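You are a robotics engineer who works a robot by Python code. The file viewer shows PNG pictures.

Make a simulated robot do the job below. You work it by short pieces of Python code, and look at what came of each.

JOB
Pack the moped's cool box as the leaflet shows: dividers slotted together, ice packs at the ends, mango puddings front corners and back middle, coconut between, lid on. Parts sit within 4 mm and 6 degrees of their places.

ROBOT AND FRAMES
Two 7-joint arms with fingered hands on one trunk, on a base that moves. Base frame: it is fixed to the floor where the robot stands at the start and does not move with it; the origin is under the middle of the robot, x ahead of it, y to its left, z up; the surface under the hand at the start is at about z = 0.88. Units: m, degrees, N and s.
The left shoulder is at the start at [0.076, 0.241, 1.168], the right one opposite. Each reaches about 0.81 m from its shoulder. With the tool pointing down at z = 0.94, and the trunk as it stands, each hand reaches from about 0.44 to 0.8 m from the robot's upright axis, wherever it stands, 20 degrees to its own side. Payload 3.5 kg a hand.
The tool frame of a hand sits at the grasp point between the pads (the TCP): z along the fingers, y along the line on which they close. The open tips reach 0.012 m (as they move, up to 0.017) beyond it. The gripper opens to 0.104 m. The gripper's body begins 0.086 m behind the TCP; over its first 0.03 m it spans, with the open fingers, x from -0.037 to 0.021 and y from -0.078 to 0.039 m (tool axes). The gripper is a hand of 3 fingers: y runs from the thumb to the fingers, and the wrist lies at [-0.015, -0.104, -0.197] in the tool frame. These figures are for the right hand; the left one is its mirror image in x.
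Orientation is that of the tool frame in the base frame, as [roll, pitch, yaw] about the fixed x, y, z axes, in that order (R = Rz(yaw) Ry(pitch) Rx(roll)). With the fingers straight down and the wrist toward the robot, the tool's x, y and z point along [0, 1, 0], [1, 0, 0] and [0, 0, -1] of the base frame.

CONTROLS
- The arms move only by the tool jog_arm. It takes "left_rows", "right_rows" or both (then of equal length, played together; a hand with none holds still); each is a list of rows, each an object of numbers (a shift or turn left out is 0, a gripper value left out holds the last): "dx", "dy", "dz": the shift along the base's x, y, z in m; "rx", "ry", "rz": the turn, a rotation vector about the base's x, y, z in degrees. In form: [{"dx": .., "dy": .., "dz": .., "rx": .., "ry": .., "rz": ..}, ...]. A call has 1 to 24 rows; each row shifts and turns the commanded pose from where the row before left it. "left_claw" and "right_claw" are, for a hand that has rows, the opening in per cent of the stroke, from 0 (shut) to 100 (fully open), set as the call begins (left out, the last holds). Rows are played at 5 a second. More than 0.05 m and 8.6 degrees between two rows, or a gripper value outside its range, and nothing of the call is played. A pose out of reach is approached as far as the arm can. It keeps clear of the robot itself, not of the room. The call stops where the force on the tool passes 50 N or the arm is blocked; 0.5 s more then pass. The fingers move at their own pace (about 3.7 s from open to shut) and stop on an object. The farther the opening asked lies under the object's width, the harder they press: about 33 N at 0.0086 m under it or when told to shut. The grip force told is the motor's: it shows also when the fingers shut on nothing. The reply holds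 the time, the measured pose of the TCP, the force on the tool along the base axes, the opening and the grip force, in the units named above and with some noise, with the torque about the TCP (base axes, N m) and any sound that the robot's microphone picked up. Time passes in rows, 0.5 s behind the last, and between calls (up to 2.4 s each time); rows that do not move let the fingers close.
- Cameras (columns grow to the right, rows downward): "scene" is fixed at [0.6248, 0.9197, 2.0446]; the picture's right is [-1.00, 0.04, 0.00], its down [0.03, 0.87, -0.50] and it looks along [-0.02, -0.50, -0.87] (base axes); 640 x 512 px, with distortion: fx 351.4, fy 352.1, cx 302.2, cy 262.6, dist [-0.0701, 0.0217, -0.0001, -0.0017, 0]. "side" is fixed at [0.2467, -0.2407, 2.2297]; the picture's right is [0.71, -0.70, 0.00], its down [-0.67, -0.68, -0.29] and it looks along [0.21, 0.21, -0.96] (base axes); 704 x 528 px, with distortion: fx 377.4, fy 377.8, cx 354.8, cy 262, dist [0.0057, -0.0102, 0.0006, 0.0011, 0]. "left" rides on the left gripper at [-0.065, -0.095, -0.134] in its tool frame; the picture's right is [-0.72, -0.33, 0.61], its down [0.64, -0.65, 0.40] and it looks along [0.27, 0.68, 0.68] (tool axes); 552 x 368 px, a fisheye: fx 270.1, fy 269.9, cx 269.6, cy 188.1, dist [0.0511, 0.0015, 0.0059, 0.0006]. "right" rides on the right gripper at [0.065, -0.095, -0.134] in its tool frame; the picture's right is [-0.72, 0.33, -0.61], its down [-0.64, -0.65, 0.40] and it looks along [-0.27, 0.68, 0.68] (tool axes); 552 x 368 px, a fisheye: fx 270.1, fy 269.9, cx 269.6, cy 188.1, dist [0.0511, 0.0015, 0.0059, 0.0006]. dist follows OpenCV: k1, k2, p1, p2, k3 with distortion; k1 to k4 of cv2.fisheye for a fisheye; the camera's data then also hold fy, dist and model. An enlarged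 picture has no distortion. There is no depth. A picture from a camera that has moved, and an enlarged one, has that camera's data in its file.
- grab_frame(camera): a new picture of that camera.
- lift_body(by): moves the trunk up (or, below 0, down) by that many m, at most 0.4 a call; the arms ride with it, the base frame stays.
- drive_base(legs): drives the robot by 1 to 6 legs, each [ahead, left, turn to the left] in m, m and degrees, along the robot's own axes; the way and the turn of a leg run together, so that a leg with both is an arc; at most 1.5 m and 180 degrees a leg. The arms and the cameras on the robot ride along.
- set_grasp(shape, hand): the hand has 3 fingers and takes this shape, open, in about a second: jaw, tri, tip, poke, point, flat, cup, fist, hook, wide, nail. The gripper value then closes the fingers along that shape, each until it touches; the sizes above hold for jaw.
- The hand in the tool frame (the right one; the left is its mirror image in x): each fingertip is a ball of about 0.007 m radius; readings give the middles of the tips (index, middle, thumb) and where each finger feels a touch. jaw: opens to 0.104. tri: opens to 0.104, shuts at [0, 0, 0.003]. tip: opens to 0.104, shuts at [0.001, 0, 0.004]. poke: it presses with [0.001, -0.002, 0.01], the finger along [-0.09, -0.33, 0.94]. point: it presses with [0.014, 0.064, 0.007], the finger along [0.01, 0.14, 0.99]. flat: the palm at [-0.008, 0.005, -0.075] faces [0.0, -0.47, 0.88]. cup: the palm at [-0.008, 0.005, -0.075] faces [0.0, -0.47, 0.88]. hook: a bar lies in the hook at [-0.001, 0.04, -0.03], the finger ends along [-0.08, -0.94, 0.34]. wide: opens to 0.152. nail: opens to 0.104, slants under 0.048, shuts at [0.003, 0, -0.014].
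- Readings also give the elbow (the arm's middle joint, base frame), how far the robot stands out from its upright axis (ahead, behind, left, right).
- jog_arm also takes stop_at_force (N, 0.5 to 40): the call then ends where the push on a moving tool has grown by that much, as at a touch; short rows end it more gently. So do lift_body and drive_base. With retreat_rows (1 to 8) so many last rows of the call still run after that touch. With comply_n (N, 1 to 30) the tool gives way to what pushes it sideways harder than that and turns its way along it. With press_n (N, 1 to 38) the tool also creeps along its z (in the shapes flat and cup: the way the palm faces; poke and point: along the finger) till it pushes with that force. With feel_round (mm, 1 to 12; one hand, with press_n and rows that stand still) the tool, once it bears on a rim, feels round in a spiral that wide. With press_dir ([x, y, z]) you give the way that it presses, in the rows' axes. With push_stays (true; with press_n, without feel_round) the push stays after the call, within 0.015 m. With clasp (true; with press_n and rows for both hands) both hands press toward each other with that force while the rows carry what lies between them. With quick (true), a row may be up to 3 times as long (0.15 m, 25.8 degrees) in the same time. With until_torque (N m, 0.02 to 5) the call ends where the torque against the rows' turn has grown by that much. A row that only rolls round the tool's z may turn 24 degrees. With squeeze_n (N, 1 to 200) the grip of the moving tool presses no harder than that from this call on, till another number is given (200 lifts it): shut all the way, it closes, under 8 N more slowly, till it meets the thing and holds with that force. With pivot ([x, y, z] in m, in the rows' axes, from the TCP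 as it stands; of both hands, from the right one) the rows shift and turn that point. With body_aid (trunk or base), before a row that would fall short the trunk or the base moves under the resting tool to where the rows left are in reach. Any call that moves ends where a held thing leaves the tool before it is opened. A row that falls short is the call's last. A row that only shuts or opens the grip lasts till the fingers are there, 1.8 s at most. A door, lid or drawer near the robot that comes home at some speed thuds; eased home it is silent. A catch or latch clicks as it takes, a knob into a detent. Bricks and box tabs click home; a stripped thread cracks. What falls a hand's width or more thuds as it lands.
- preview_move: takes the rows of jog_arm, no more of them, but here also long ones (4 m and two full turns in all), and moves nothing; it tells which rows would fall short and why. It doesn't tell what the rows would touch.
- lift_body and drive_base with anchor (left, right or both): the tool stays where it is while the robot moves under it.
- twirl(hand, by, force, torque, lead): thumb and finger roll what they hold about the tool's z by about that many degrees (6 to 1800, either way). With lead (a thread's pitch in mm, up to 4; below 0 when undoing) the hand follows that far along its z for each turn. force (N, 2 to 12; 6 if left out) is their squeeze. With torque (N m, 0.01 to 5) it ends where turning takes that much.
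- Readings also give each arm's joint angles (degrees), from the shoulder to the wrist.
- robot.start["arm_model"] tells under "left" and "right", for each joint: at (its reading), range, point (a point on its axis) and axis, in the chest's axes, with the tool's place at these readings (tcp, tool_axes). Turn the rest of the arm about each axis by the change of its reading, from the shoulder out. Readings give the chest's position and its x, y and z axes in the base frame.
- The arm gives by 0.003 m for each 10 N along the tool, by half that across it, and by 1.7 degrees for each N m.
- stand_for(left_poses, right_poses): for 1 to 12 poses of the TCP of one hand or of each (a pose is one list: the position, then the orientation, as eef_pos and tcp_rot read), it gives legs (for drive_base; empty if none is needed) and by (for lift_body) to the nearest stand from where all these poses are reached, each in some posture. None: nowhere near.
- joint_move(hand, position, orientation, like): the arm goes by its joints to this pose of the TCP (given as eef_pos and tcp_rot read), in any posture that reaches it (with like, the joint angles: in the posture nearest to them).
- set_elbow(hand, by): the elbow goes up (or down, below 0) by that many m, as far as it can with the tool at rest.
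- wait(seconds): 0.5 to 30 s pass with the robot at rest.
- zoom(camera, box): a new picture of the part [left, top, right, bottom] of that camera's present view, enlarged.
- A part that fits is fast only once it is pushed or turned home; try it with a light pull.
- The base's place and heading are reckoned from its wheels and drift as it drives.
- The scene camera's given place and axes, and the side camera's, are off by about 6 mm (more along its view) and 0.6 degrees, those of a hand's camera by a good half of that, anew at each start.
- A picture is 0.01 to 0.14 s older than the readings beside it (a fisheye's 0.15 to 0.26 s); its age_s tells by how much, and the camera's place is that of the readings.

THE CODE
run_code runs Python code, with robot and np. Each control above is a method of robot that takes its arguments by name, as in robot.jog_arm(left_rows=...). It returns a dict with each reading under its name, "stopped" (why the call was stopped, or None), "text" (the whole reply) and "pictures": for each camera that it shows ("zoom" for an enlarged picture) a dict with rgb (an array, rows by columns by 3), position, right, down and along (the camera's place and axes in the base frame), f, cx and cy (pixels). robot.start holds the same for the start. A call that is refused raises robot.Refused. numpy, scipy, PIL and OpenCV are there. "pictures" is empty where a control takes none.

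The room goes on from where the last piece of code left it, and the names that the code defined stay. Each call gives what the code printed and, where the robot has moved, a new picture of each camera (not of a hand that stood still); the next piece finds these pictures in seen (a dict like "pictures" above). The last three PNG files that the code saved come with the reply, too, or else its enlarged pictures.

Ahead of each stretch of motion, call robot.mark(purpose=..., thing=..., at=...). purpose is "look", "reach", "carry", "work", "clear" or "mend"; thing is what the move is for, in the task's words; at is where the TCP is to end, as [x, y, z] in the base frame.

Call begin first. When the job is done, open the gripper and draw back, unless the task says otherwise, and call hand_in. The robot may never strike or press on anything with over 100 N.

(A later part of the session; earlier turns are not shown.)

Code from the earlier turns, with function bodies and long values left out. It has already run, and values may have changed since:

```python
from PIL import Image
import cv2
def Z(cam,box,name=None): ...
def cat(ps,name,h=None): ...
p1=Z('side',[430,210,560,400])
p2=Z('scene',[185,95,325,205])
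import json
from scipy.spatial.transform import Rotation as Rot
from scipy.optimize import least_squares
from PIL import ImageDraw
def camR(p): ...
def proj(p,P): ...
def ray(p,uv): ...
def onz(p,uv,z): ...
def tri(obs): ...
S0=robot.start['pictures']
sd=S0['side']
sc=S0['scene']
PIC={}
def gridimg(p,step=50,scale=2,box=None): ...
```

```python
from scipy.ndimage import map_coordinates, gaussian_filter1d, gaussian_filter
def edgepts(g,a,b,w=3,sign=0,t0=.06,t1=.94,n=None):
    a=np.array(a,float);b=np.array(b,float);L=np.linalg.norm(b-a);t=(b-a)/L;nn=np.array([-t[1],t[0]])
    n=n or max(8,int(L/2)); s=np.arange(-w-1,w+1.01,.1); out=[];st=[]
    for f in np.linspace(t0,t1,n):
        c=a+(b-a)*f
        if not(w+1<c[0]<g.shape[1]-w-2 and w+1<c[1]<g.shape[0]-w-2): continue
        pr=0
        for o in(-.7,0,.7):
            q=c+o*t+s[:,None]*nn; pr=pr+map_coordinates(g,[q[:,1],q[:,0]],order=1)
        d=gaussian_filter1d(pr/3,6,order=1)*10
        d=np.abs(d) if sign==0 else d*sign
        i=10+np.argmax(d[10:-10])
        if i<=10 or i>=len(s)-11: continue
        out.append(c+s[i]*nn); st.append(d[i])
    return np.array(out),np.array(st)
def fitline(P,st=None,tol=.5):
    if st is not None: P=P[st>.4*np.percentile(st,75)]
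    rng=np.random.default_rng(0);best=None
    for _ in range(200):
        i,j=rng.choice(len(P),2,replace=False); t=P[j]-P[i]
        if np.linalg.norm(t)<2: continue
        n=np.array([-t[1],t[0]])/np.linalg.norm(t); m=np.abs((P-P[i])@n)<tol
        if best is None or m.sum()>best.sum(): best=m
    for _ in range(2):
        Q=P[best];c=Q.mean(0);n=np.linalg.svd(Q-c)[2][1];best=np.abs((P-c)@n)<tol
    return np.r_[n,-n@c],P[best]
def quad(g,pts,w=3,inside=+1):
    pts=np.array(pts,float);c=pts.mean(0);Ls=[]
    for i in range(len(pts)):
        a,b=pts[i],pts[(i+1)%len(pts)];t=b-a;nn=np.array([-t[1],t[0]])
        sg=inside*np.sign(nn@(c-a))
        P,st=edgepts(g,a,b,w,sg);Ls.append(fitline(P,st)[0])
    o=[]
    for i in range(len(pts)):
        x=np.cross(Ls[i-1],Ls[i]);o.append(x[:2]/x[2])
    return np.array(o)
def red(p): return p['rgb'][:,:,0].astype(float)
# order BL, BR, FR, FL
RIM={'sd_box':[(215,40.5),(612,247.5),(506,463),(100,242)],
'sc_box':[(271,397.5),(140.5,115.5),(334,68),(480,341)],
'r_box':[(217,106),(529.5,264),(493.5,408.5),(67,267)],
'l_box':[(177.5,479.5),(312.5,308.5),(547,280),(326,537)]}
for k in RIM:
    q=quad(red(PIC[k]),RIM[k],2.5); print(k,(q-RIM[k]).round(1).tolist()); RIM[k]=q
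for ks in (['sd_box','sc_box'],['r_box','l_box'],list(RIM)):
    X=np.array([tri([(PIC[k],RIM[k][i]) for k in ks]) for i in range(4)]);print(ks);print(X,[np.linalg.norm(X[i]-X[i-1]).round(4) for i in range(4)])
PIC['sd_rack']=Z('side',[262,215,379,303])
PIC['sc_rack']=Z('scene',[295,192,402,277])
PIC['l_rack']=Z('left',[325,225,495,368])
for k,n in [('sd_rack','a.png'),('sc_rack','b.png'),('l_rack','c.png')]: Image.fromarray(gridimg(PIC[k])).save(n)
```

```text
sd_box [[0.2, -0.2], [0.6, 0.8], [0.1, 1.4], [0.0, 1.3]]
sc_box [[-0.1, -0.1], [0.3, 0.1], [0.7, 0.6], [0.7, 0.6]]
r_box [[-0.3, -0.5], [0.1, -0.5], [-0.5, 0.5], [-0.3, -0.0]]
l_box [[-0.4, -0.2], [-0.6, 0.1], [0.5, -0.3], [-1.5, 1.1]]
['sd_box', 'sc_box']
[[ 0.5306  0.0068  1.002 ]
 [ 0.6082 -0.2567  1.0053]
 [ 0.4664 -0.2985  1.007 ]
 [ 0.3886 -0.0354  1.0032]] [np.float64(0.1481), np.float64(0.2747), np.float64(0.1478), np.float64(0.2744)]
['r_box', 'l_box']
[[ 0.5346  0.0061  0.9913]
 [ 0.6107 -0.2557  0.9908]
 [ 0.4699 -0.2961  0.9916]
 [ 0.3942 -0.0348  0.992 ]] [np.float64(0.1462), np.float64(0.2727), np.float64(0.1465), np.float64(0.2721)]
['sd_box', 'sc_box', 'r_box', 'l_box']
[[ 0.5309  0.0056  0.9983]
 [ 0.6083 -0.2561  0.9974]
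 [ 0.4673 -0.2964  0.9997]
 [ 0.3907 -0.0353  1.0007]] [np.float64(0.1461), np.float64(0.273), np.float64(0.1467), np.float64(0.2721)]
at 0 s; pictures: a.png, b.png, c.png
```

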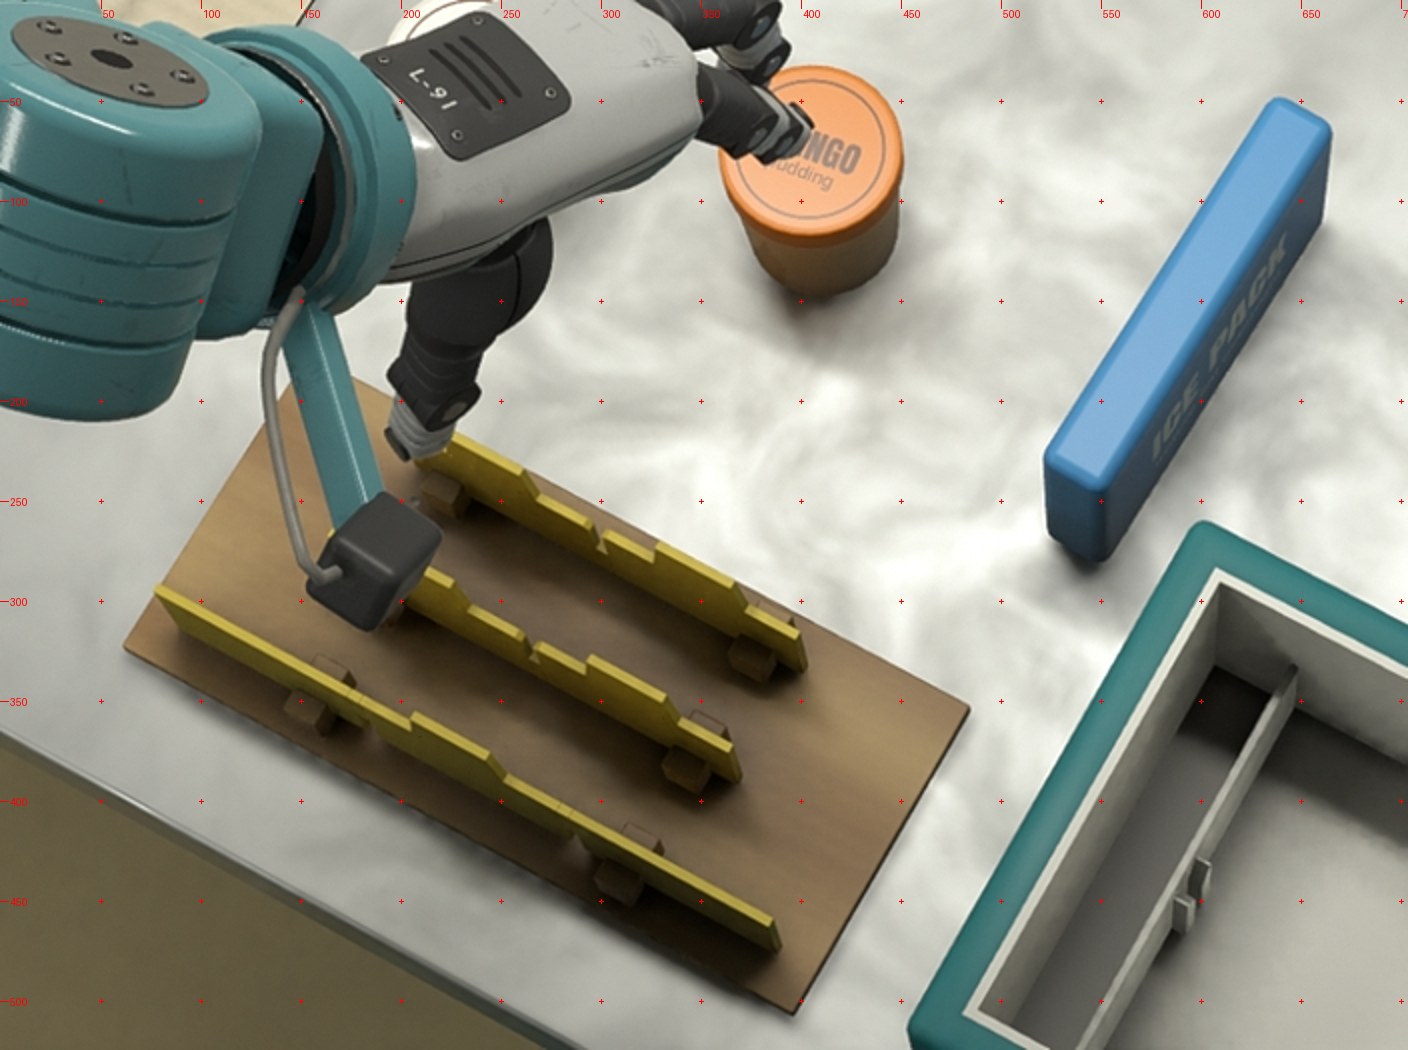

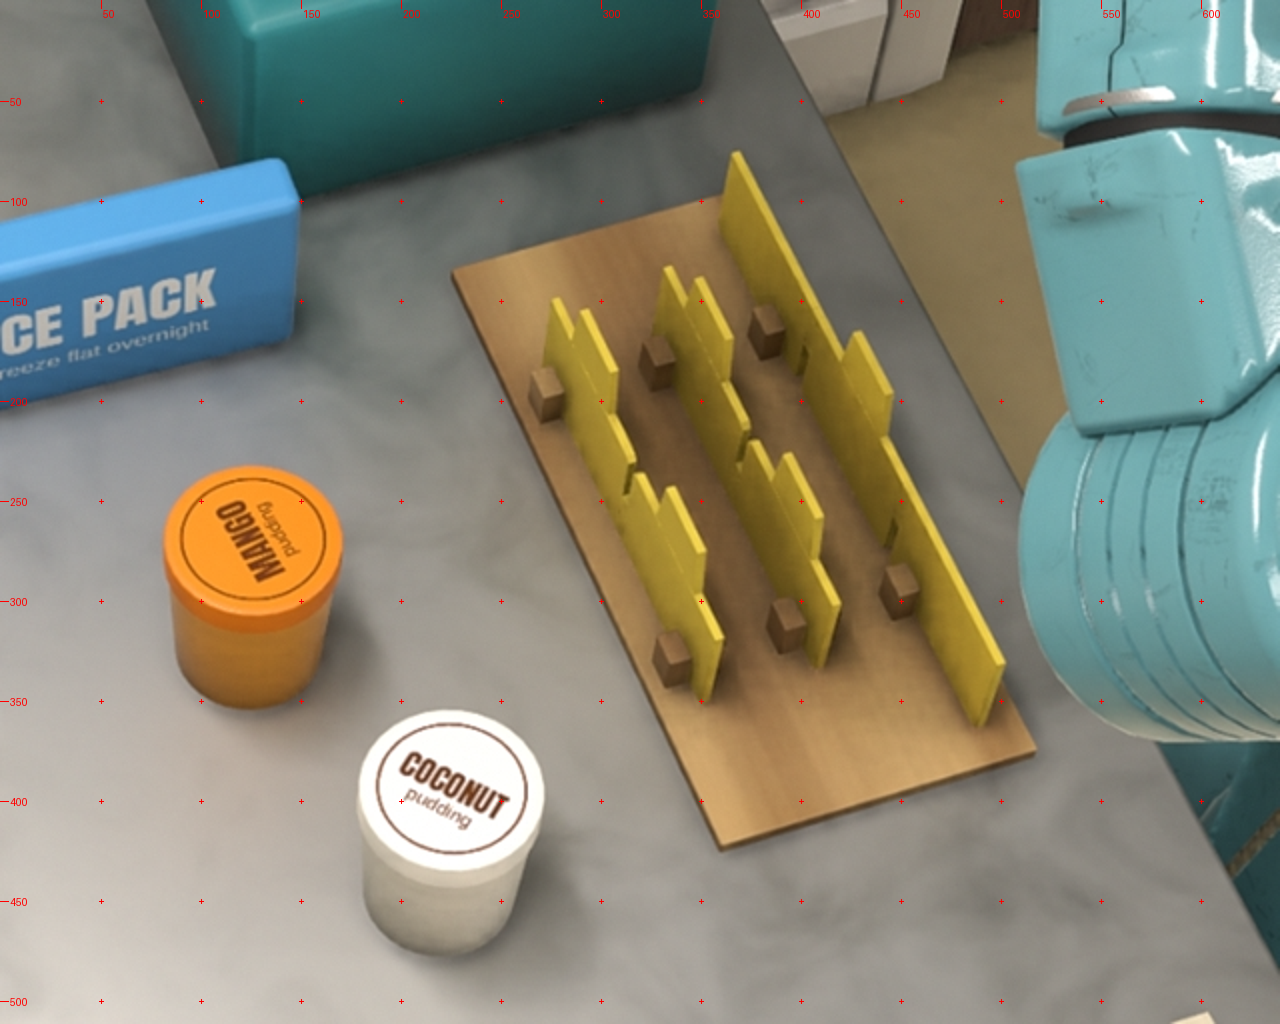

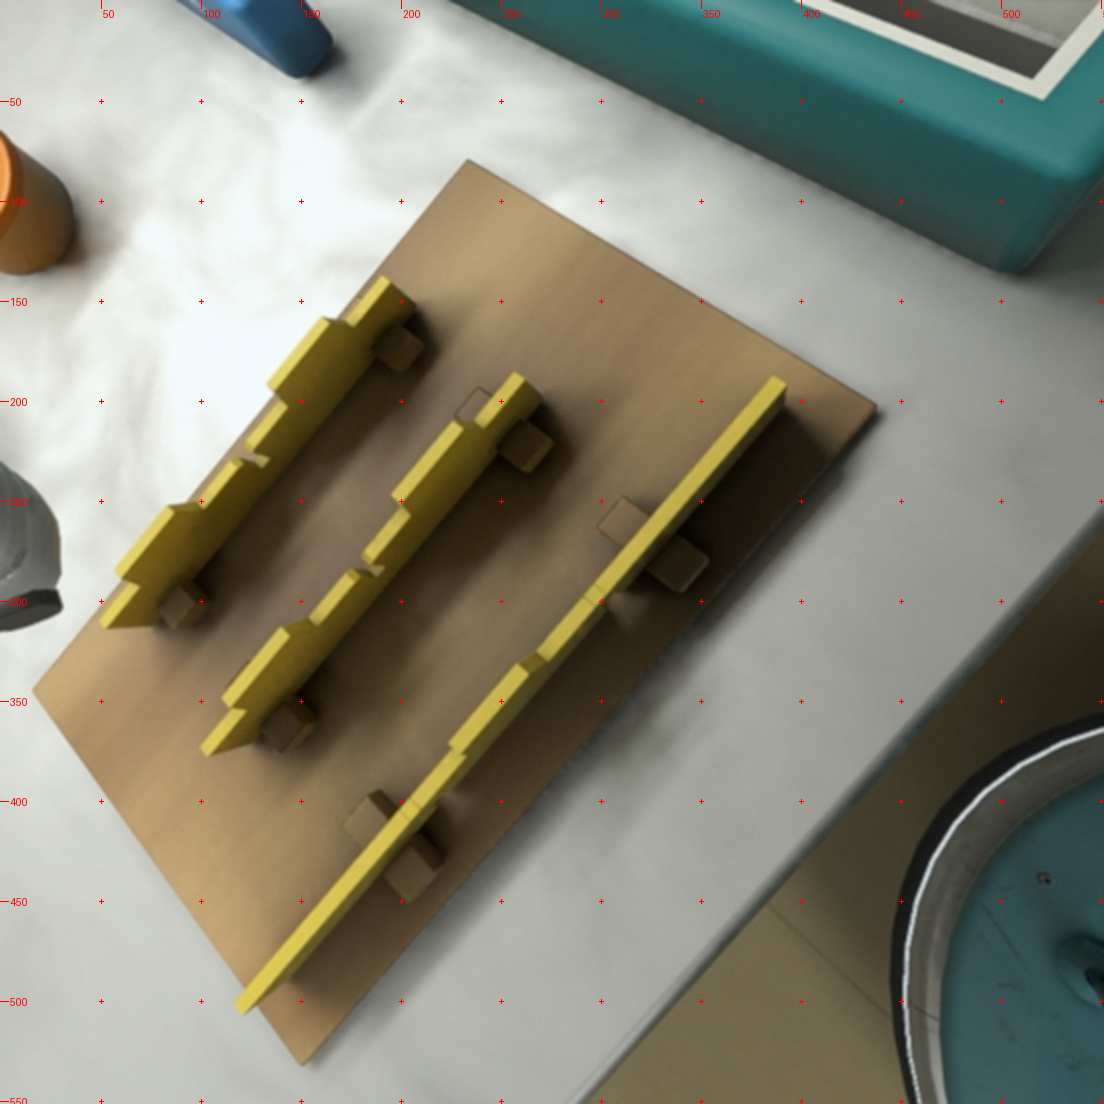

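```python
OBS=[]  # (pic key, point name, uv, sigma px)
def add(k,name,X,Y,scale=2,sig=.7): OBS.append((k,name,np.array([X/scale-.5,Y/scale-.5]),sig))
for k in RIM:
    for n,uv in zip(['BL','BR','FR','FL'],RIM[k]): OBS.append((k,'rim'+n,uv,.3))
T={'RBR':((970,708),(451,272),(468,159)),'RFR':((793,1012),None,(876,405)),'RFL':((123,647),(1036,748),(303,1064)),'RBL':(None,(721,846),(32,691)),
'L_R':((772,920),(737,152),(780,380)),'L_L':((157,588),(1001,664),(241,1010)),'L_tR':((490,755),(858,332),(528,660)),'L_tL':((414,714),(888,393),(455,748)),
'S1_R':((731,745),(669,267),(519,375)),'S1_rR':((668,696),(699,278),(460,423)),'S1_rL':((590,656),(728,338),(396,498)),'S1_lR':((453,577),(789,453),(285,630)),'S1_lL':(None,(819,516),(227,703)),'S1_L':(None,(836,603),(205,753)),
'S2_R':((798,632),(557,298),(386,279)),'S2_rR':((735,585),(585,310),(329,320)),'S2_rL':((658,545),(613,371),(271,388)),'S2_lR':((524,467),(672,487),(173,508)),'S2_lL':(None,(701,551),(119,574)),'S2_L':(None,(720,638),(104,626))}
for n,v in T.items():
    for k,xy in zip(['sd_rack','sc_rack','l_rack'],v):
        if xy: add(k,n,*xy)
def ZP(cam,P,w,ref=None):
    ref=ref or robot.grab_frame(camera=cam)['pictures'][cam]
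    u,v=proj(ref,P)[0];H,W=ref['rgb'].shape[:2];h=w*H/W if cam in('side','scene') else w
    l=int(np.clip(u-w/2,0,W-w));t=int(np.clip(v-h/2,0,H-h))
    p=Z(cam,[l,t,int(l+w),int(t+h)]);p['cam']=cam;return p
CUP0={'m1':[.5458,.1906,.955],'m2':[.4924,.8044,.955],'m3':[.6442,.8573,.957],'c1':[.49,.287,.955],'c2':[.5663,-.3732,.967],'c3':[.5413,-.521,.968]}
ims=[]
for n,P in CUP0.items():
    row=[]
    for cam,s in [('side','sd'),('scene','sc')]:
        p=ZP(cam,P,100,S0[cam]);PIC[s+'_'+n]=p;u,v=proj(p,P)[0].astype(int)
        row.append(gridimg(p,box=(u-70,v-70,u+70,v+70)))
    ims.append(np.vstack(row))
cat(ims,'a.png')
PIC['sd_leaf']=Z('side',[350,125,500,255]);PIC['sc_leaf']=Z('scene',[170,125,310,260])
PIC['l_leaf']=Z('left',[160,0,400,210]);PIC['r_leaf']=Z('right',[70,0,300,135])
cat([gridimg(PIC['sd_leaf'],scale=1.5),gridimg(PIC['sc_leaf'],scale=1.5)],'b.png')
cat([gridimg(PIC['l_leaf'],scale=1.5),gridimg(PIC['r_leaf'],scale=1.5)],'c.png')
```

```text
at 0 s; pictures: a.png, c.png
```

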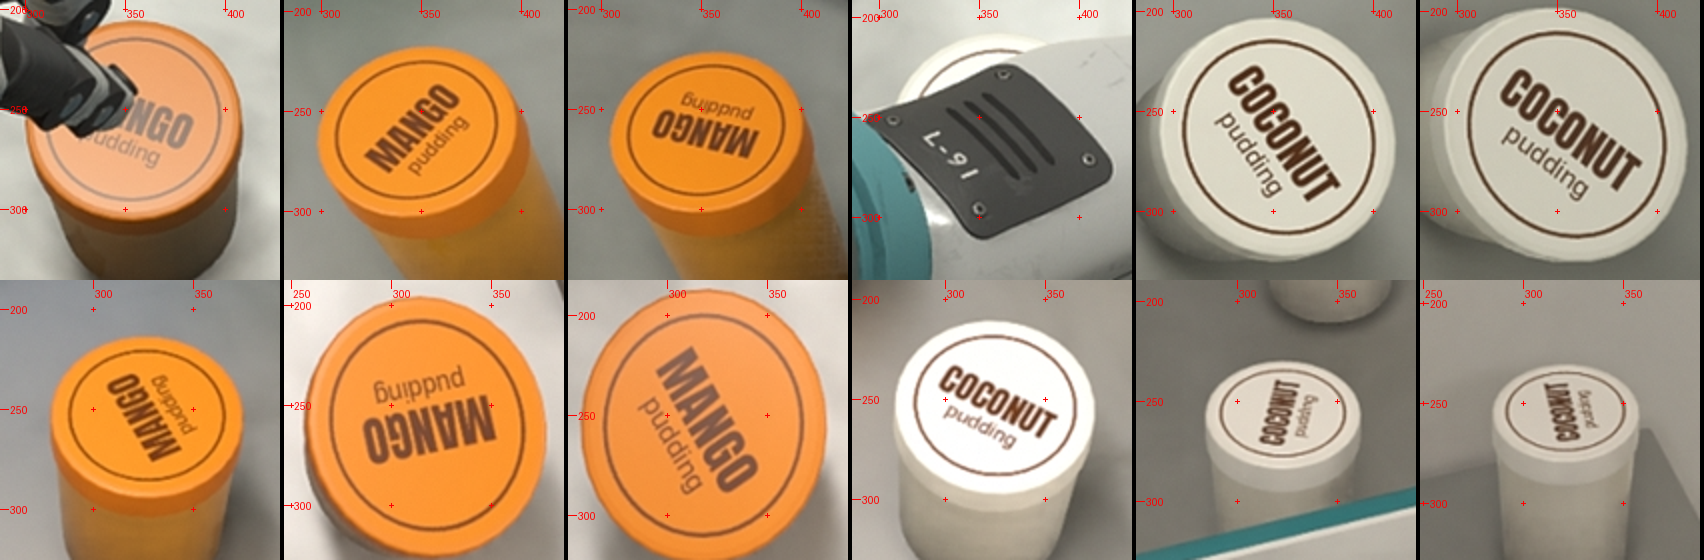

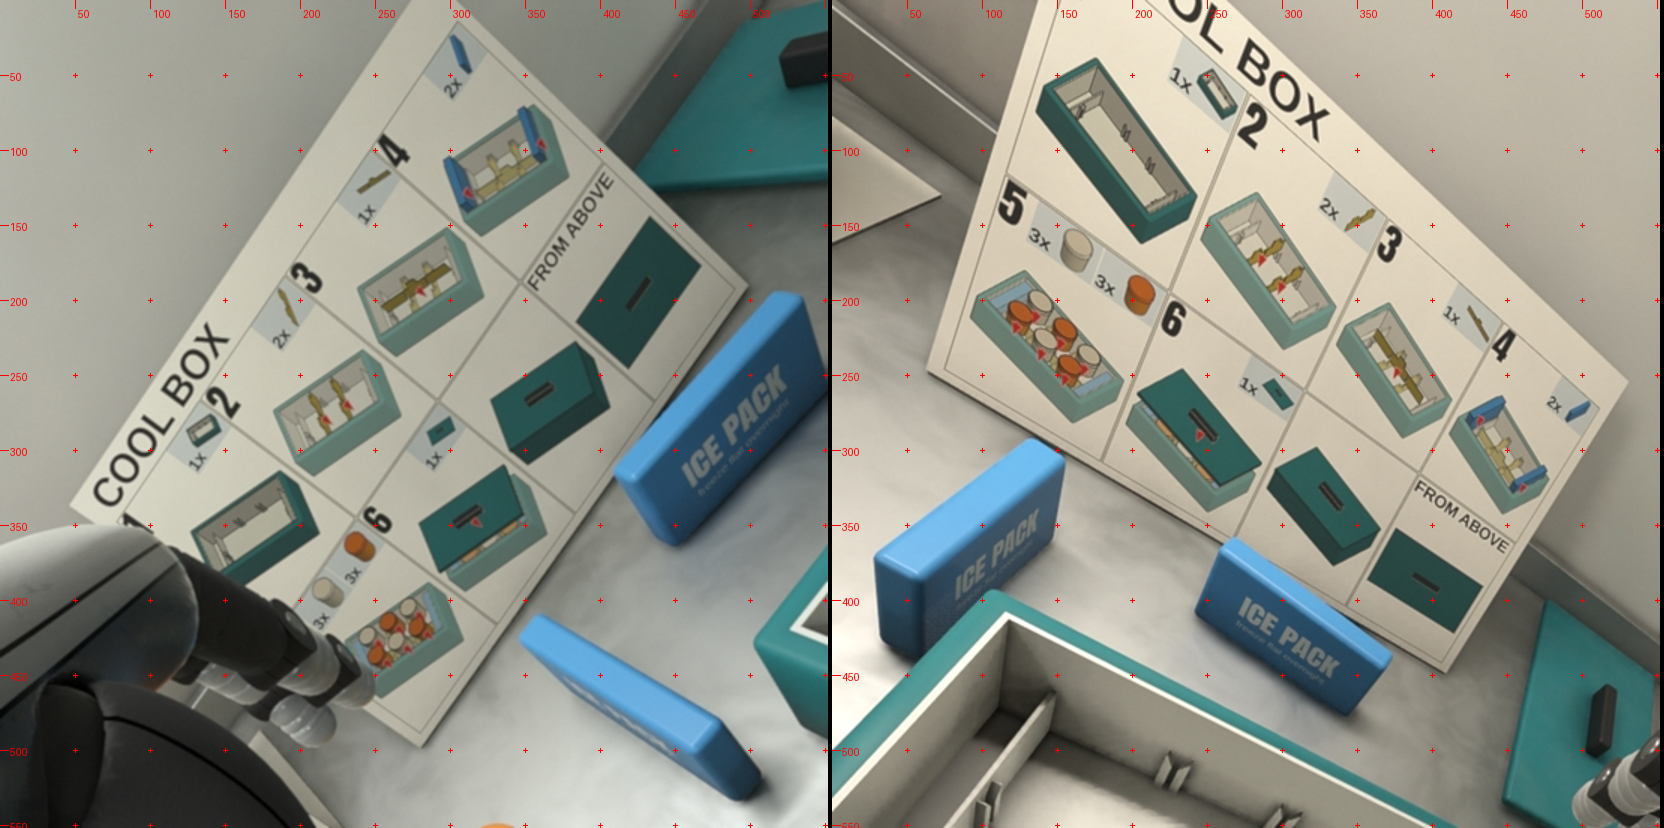

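View /workdir/runs/start0/b.png

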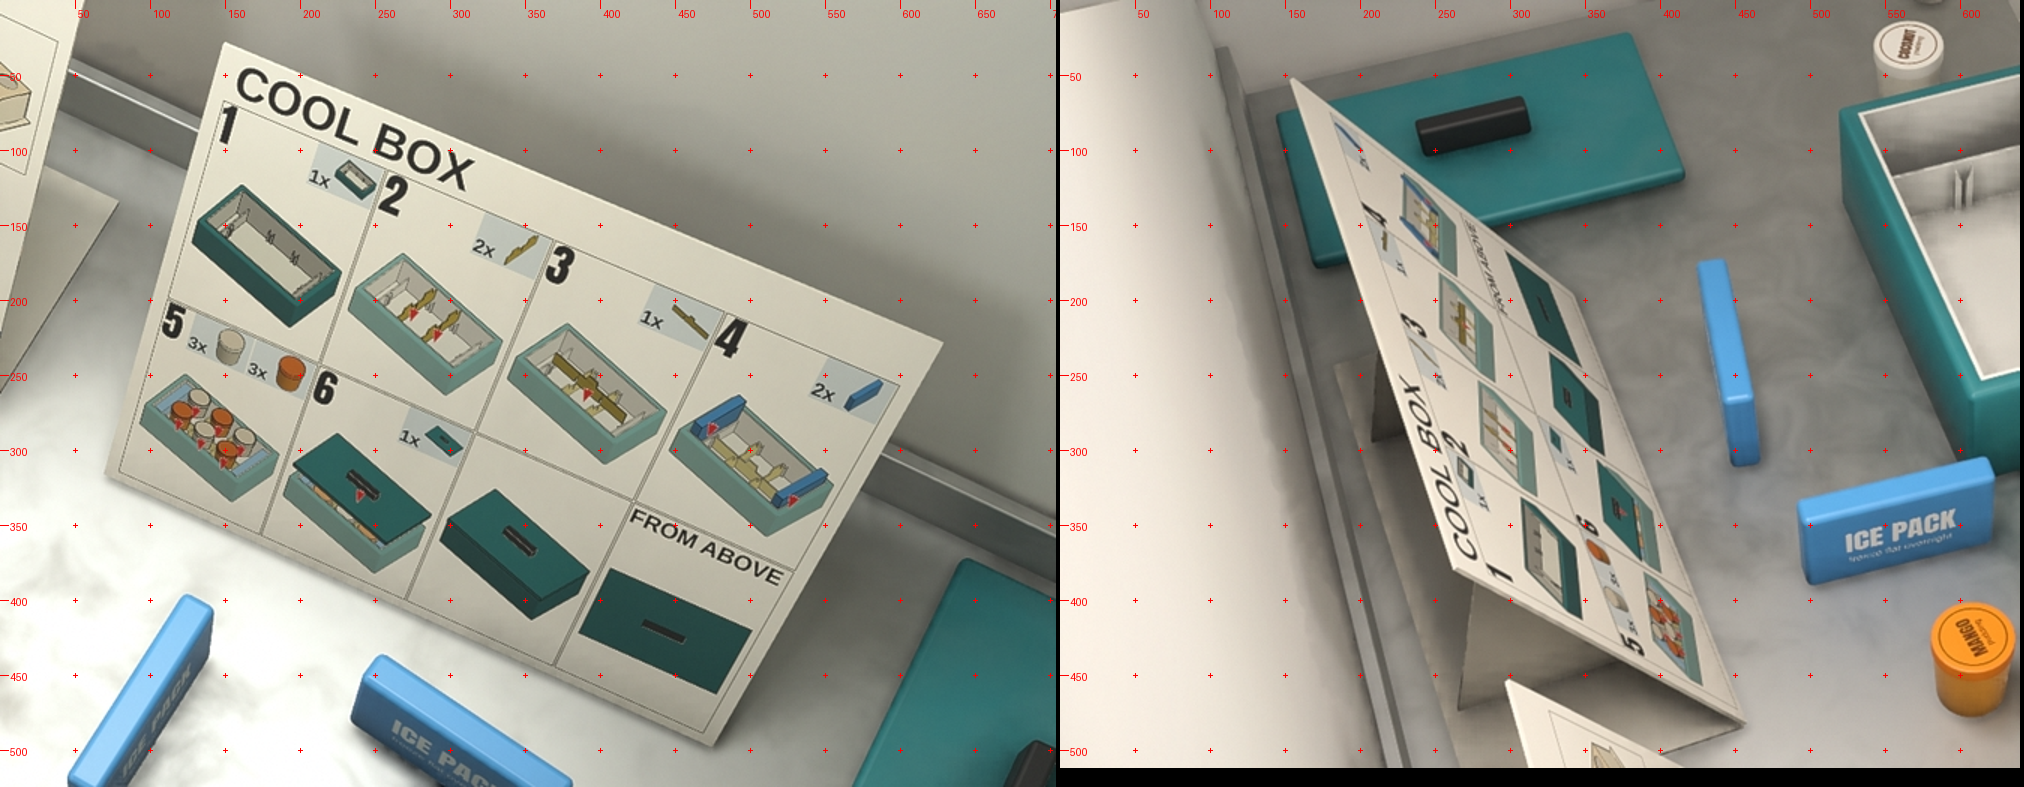

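```python
def gray(p): return p['rgb'].astype(float).mean(2)
def ring(p,P,r0=.0205,srch=.006):
    g=gaussian_filter(red(p),.6);th=np.linspace(0,2*np.pi,90,endpoint=False);U=np.c_[np.cos(th),np.sin(th),0*th]
    def smp(c,r):
        uv=proj(p,np.r_[c,P[2]]+U*r);return map_coordinates(g,[uv[:,1],uv[:,0]],order=1,mode='nearest')
    def cost(x):
        a=smp(x[:2],x[2]);b=np.minimum(smp(x[:2],x[2]-.0013),smp(x[:2],x[2]+.0013));return -np.mean(np.clip((b-a)/(b+10),-.02,.5))
    best=min(((cost([P[0]+dx,P[1]+dy,r]),P[0]+dx,P[1]+dy,r) for dx in np.arange(-srch,srch+1e-6,.00075) for dy in np.arange(-srch,srch+1e-6,.00075) for r in (r0-.0008,r0,r0+.0008)))
    from scipy.optimize import minimize
    def c2(x):
        x=x/1000;a=smp(x[:2],x[2]);b=(smp(x[:2],x[2]-.0012)+smp(x[:2],x[2]+.0012))/2;return -np.mean(np.clip((b-a)/(b+10),-.02,.6))
    x0=np.array(best[1:])*1000
    o=minimize(c2,x0,method='Nelder-Mead',options=dict(initial_simplex=x0+np.vstack([np.zeros(3),np.eye(3)*.3]),xatol=.005,fatol=1e-6))
    return np.r_[o.x[:2]/1000,P[2]],o.x[2]/1000,-o.fun
for n,P in CUP0.items():
    for s in('sd','sc'):
        if (s,n)==('sd','c1'): continue
        p=PIC[s+'_'+n];c,r,q=ring(p,P);print(n,s,c,round(r,4),round(q,2));OBS.append((s+'_'+n,n,proj(p,c)[0],.25))
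T={'lTL':((224,43),(395,568),(70,505),None),'lTR':((943,343),(233,78),None,(796,381)),'lBR':((712,746),(515,294),(748,286),(616,671)),'lBL':((104,474),(685,723),(421,747),(95,371)),
'lX1':((318,364),None,(356,516),(337,291)),'lX2':((474,432),None,(439,399),(471,390)),'lX3':((634,501),None,(522,283),(586,472))}
for n,v in T.items():
    for k,xy in zip(['sd_leaf','sc_leaf','l_leaf','r_leaf'],v):
        if xy: add(k,n,xy[0]+.5,xy[1]+.5,scale=1.5,sig=1.0)
for k,q in {'sd_leaf':[(610,568),(752,630),(717,694),(578,632)],'l_leaf':[(576,322),(650,216),(702,265),(628,369)],'r_leaf':[(564,528),(651,586),(622,633),(535,575)]}.items():
    q0=np.array(q)/1.5-.5;q=quad(red(PIC[k]),q0,2.5,-1);print((q-q0).round(1).tolist())
    for i in range(4): OBS.append((k,'lq%d'%i,q[i],.4))
CAMOF={'sd':'side','sc':'scene','l':'left','r':'right'}
def corr(p,x):
    R=camR(p);q=dict(p);q['position']=p['position']+x[:3]@R
    R2=Rot.from_rotvec(x[3:6]).as_matrix().T@R
    q['right'],q['down'],q['along']=R2;return q
CAL={c:np.zeros(6) for c in CAMOF.values()}
def BA(verbose=True):
    names=sorted({o[1] for o in OBS if len({q[0].split('_')[0] for q in OBS if q[1]==o[1]})>1})
    X0=np.array([tri([(PIC[o[0]],o[2]) for o in OBS if o[1]==n]) for n in names]);cams=list(CAL)
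    G={}
    for o in OBS:
        if o[1] in names: G.setdefault(o[0],[]).append(o)
    ix={n:i for i,n in enumerate(names)}
    lev=[['rimBL','rimBR','rimFR','rimFL'],['m1','m2','m3','c2','c3'],['RBR','RFR','RFL','RBL'],['lBR','lBL']]
    def res(x,det=False):
        C={c:x[6*i:6*i+6] for i,c in enumerate(cams)};X=x[24:].reshape(-1,3);r=[]
        for k,os in G.items():
            p=corr(PIC[k],C[CAMOF[k.split('_')[0]]]);e=proj(p,X[[ix[o[1]] for o in os]])-np.array([o[2] for o in os])
            if det: print(k,np.sqrt((e**2).mean()).round(2),e.mean(0).round(2),np.abs(e).max().round(1))
            r.append((e/np.array([o[3] for o in os])[:,None]).ravel())
        for c in cams:
            s=1 if c in('side','scene') else .55
            r.append(C[c]/np.array([.004,.004,.007,.006,.006,.006])/s)
        for l in lev:
            z=X[[ix[n] for n in l],2];r.append((z-z.mean())/.0002)
        return np.concatenate(r)
    o=least_squares(res,np.r_[np.zeros(24),X0.ravel()],loss='soft_l1',f_scale=2,x_scale=.001)
    if verbose: res(o.x,True)
    for i,c in enumerate(cams): CAL[c]=o.x[6*i:6*i+6];print(c,CAL[c][:3]*1000,np.degrees(CAL[c][3:]))
    return dict(zip(names,o.x[24:].reshape(-1,3)))
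PT=BA()
for n,P in PT.items(): print(n,P)
```

```text
m1 sd [0.5485 0.1969 0.955 ] 0.0225 0.15
m1 sc [0.5444 0.188  0.955 ] 0.0226 0.2
m2 sd [0.4929 0.8092 0.955 ] 0.0224 0.22
m2 sc [0.492  0.8049 0.955 ] 0.0225 0.28
m3 sd [0.6459 0.8611 0.957 ] 0.0224 0.22
m3 sc [0.6457 0.8577 0.957 ] 0.0224 0.27
c1 sc [0.4894 0.2813 0.955 ] 0.0226 0.28
c2 sd [ 0.5672 -0.3726  0.967 ] 0.0222 0.46
c2 sc [ 0.564  -0.3774  0.967 ] 0.0225 0.19
c3 sd [ 0.5433 -0.5207  0.968 ] 0.0222 0.45
c3 sc [ 0.5395 -0.5272  0.968 ] 0.0225 0.17
[[0.2, -0.0], [0.4, 0.5], [-0.3, 0.7], [0.1, 0.9]]
[[-0.4, -0.0], [-0.1, -0.1], [-0.2, 0.5], [0.4, 0.3]]
[[-0.1, -0.3], [0.2, 0.2], [0.0, 0.5], [-0.1, 3.1]]
sd_box 0.16 [ 0.05 -0.17] 0.3
sc_box 0.07 [0.04 0.02] 0.1
r_box 0.06 [ 0.   -0.01] 0.1
l_box 0.29 [0.31 0.06] 0.6
sd_rack 0.7 [-0.18  0.29] 1.8
sc_rack 0.52 [-0.18 -0.05] 1.5
l_rack 0.49 [-0.08  0.01] 2.3
sd_m1 0.07 [ 0.1  -0.03] 0.1
sc_m1 0.08 [0.11 0.05] 0.1
sd_m2 0.08 [ 0.07 -0.08] 0.1
sc_m2 0.06 [ 0.09 -0.01] 0.1
sd_m3 0.04 [-0.05  0.03] 0.0
sc_m3 0.03 [-0.04 -0.01] 0.0
sd_c2 0.03 [0.04 0.01] 0.0
sc_c2 0.06 [0.03 0.08] 0.1
sd_c3 0.03 [ 0.02 -0.03] 0.0
sc_c3 0.05 [ 0.06 -0.03] 0.1
sd_leaf 0.35 [0.04 0.25] 0.8
sc_leaf 0.63 [-0.45 -0.13] 1.4
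l_leaf 0.47 [-0.36  0.09] 1.3
r_leaf 0.57 [-0.07  0.13] 1.7
side [ 5.1242 -2.8093  3.2059] [-0.1259 -0.0503  0.3164]
scene [-0.0776  0.0517  3.9334] [-0.5033 -0.4204  0.2691]
left [-1.8053  1.9326 -0.3688] [ 0.1024 -0.335   0.1169]
right [ 1.0624  1.8743 -0.2931] [-0.0654 -0.0202 -0.1962]
L_L [0.3208 0.2402 0.9258]
L_R [0.381  0.0349 0.9268]
L_tL [0.3476 0.1499 0.9464]
L_tR [0.3551 0.1243 0.9454]
RBL [0.4086 0.2795 0.8853]
RBR [0.4754 0.0491 0.8852]
RFL [0.3034 0.2481 0.8853]
RFR [0.3704 0.0187 0.8853]
S1_L [0.3697 0.2161 0.9268]
S1_R [0.4092 0.0818 0.9269]
S1_lL [0.3756 0.1961 0.9467]
S1_lR [0.3832 0.1718 0.9472]
S1_rL [0.3964 0.1261 0.9466]
S1_rR [0.4037 0.1009 0.9459]
S2_L [0.4079 0.2271 0.9263]
S2_R [0.4474 0.093  0.927 ]
S2_lL [0.4141 0.2071 0.9462]
S2_lR [0.4215 0.1825 0.9463]
S2_rL [0.4344 0.1372 0.9461]
S2_rR [0.4416 0.112  0.9455]
c2 [ 0.5729 -0.3769  0.9463]
c3 [ 0.5482 -0.5271  0.9463]
lBL [0.7096 0.2197 0.8851]
lBR [ 0.8444 -0.1778  0.8851]
lTL [0.8526 0.2685 1.1447]
lTR [ 0.9871 -0.1294  1.1453]
lX1 [0.8083 0.1379 1.0073]
lX2 [0.8406 0.0428 1.0065]
lX3 [ 0.875  -0.0523  1.0043]
lq0 [ 0.8529 -0.0646  0.9636]
lq1 [ 0.8825 -0.1508  0.9632]
lq2 [ 0.8574 -0.1592  0.918 ]
lq3 [ 0.8278 -0.073   0.9186]
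m1 [0.554  0.1965 0.9463]
m2 [0.5014 0.812  0.9463]
m3 [0.6557 0.8646 0.9463]
rimBL [0.5385 0.0077 0.9827]
rimBR [ 0.6165 -0.2597  0.9826]
rimFL [ 0.3951 -0.0341  0.9827]
rimFR [ 0.473  -0.3017  0.9827]
at 0 s; pictures: none, as the robot has not moved
```

```python
def C(p,cam=None):
    if isinstance(p,str): cam=CAMOF[p.split('_')[0]];p=PIC[p]
    return corr(p,CAL[cam or p['cam']])
def setframe():
    global O,PSI,RT
    R4=np.array([PT['rim'+n] for n in('BL','BR','FR','FL')]);O=R4.mean(0)*[1,1,0]
    v=(R4[0]-R4[1]+R4[3]-R4[2]);PSI=np.degrees(np.arctan2(-v[0],v[1]));RT=Rot.from_euler('z',PSI,degrees=True).as_matrix()
setframe();print(O,PSI)
def toB(P): return (np.array(P,float)-O)@RT
def fromB(P): return np.array(P,float)@RT.T+O
def T3(*a):
    obs=[(C(k),np.array(xy)/s-.5) for k,xy,s in a];X=tri(obs)
    return toB(X)*1000,[np.linalg.norm(proj(p,X)[0]-uv).round(1) for p,uv in obs]
for n,a,b in [('floorBL',(430,170),(343,277)),('partL top',(502,172),(400,258)),('partL bot',(502,207),(398,303)),('partR top',(1107,490),(770,436)),('g1a',(682,270),(531,323)),('g1b',(720,289),(555,337)),('g2a',(883,375),(651,382)),('g2b',(922,395),(674,394)),('inBL',(436,96),(352,180)),('inFL',(216,483),(126,424)),('inBR',(1211,501),(841,425))]:
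    print(n,T3(('sd_box',a,2),('r_box',b,1.6)))
for n,a,b in [('gRa',(489,349),(1466-887,575)),('gRb',(524,341),(1494-887,574))]:
    print(n,T3(('sc_box',a,2),('l_box',b,1.6)))
for n,P in PT.items(): print(n,(toB(P)*1000).round(1))
PIC['sd_ice']=Z('side',[335,200,452,288]);PIC['sc_ice']=Z('scene',[240,155,347,240])
PIC['sd_lid']=Z('side',[445,212,570,312]);PIC['sc_lid']=Z('scene',[175,105,282,190]);PIC['r_lid']=Z('right',[225,90,335,210]);PIC['l_lid']=Z('left',[340,0,480,50])
cat([gridimg(PIC['sd_ice'],box=(50,100,620,420)),gridimg(PIC['sc_ice'],box=(120,50,520,450))],'a.png')
cat([gridimg(PIC['sd_lid'],box=(100,0,560,525)),gridimg(PIC['sc_lid'],box=(80,100,560,450))],'b.png')
cat([gridimg(PIC['r_lid'],scale=1.5),gridimg(PIC['l_lid'],scale=1.5)],'c.png')
```

```text
[ 0.5057 -0.1469  0.    ] 16.244520325711154
floorBL (array([ 71.6956, 135.4404, 893.5701]), [np.float64(1.3), np.float64(1.3)])
partL top (array([ 70.5894, 110.1534, 938.6489]), [np.float64(0.2), np.float64(0.2)])
partL bot (array([ 72.6105, 108.2317, 890.7779]), [np.float64(1.3), np.float64(1.2)])
partR top (array([  72.546 , -109.5448,  931.7092]), [np.float64(0.0), np.float64(0.0)])
g1a (array([ 70.3437,  43.1996, 935.9673]), [np.float64(0.2), np.float64(0.2)])
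g1b (array([ 72.0024,  29.4508, 930.6784]), [np.float64(0.6), np.float64(0.4)])
g2a (array([ 72.3493, -29.2032, 929.7861]), [np.float64(0.7), np.float64(0.5)])
g2b (array([ 72.6025, -43.9127, 928.495 ]), [np.float64(0.4), np.float64(0.3)])
inBL (array([ 71.356 , 135.7906, 981.5891]), [np.float64(0.2), np.float64(0.2)])
inFL (array([-71.5597, 135.7864, 983.6218]), [np.float64(0.0), np.float64(0.0)])
inBR (array([  72.0112, -135.883 ,  980.3655]), [np.float64(0.1), np.float64(0.1)])
gRa (array([   6.8318, -105.2323,  936.6161]), [np.float64(0.1), np.float64(0.1)])
gRb (array([  -6.9611, -105.6814,  936.3733]), [np.float64(0.5), np.float64(0.4)])
L_L [-69.3 423.4 925.8]
L_R [-68.9 209.5 926.8]
L_tL [-68.8 329.2 946.4]
L_tR [-68.8 302.6 945.4]
RBL [ 26.  436.6 885.3]
RBR [ 25.7 196.7 885.2]
RFL [-83.8 435.9 885.3]
RFR [-83.6 196.9 885.3]
S1_L [-29.1 386.6 926.8]
S1_R [-28.8 246.6 926.9]
S1_lL [-29.  365.7 946.7]
S1_lR [-28.5 340.3 947.2]
S1_rL [-28.6 292.8 946.6]
S1_rR [-28.7 266.6 945.9]
S2_L [ 10.7 386.5 926.3]
S2_R [ 11.1 246.7 927. ]
S2_lL [ 11.1 365.6 946.2]
S2_lR [ 11.3 339.9 946.3]
S2_rL [ 11.  292.7 946.1]
S2_rR [ 10.8 266.5 945.5]
c2 [   0.2 -239.6  946.3]
c3 [ -65.6 -376.8  946.3]
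lBL [298.3 294.9 885.1]
lBR [ 316.5 -124.4  885.1]
lTL [ 449.2  301.9 1144.7]
lTR [ 467.1 -117.8 1145.3]
lX1 [ 370.2  188.9 1007.3]
lX2 [ 374.6   88.5 1006.5]
lX3 [ 381.   -12.4 1004.3]
lq0 [356.4 -18.1 963.6]
lq1 [ 360.7 -109.1  963.2]
lq2 [ 334.2 -110.2  918. ]
lq3 [329.8 -19.1 918.6]
m1 [142.4 316.2 946.3]
m2 [264.  921.9 946.3]
m3 [427.  929.2 946.3]
rimBL [ 74.7 139.3 982.7]
rimBR [  74.8 -139.3  982.6]
rimFL [-74.7 139.3 982.7]
rimFR [ -74.8 -139.4  982.7]
at 0 s; pictures: a.png, b.png, c.png
```

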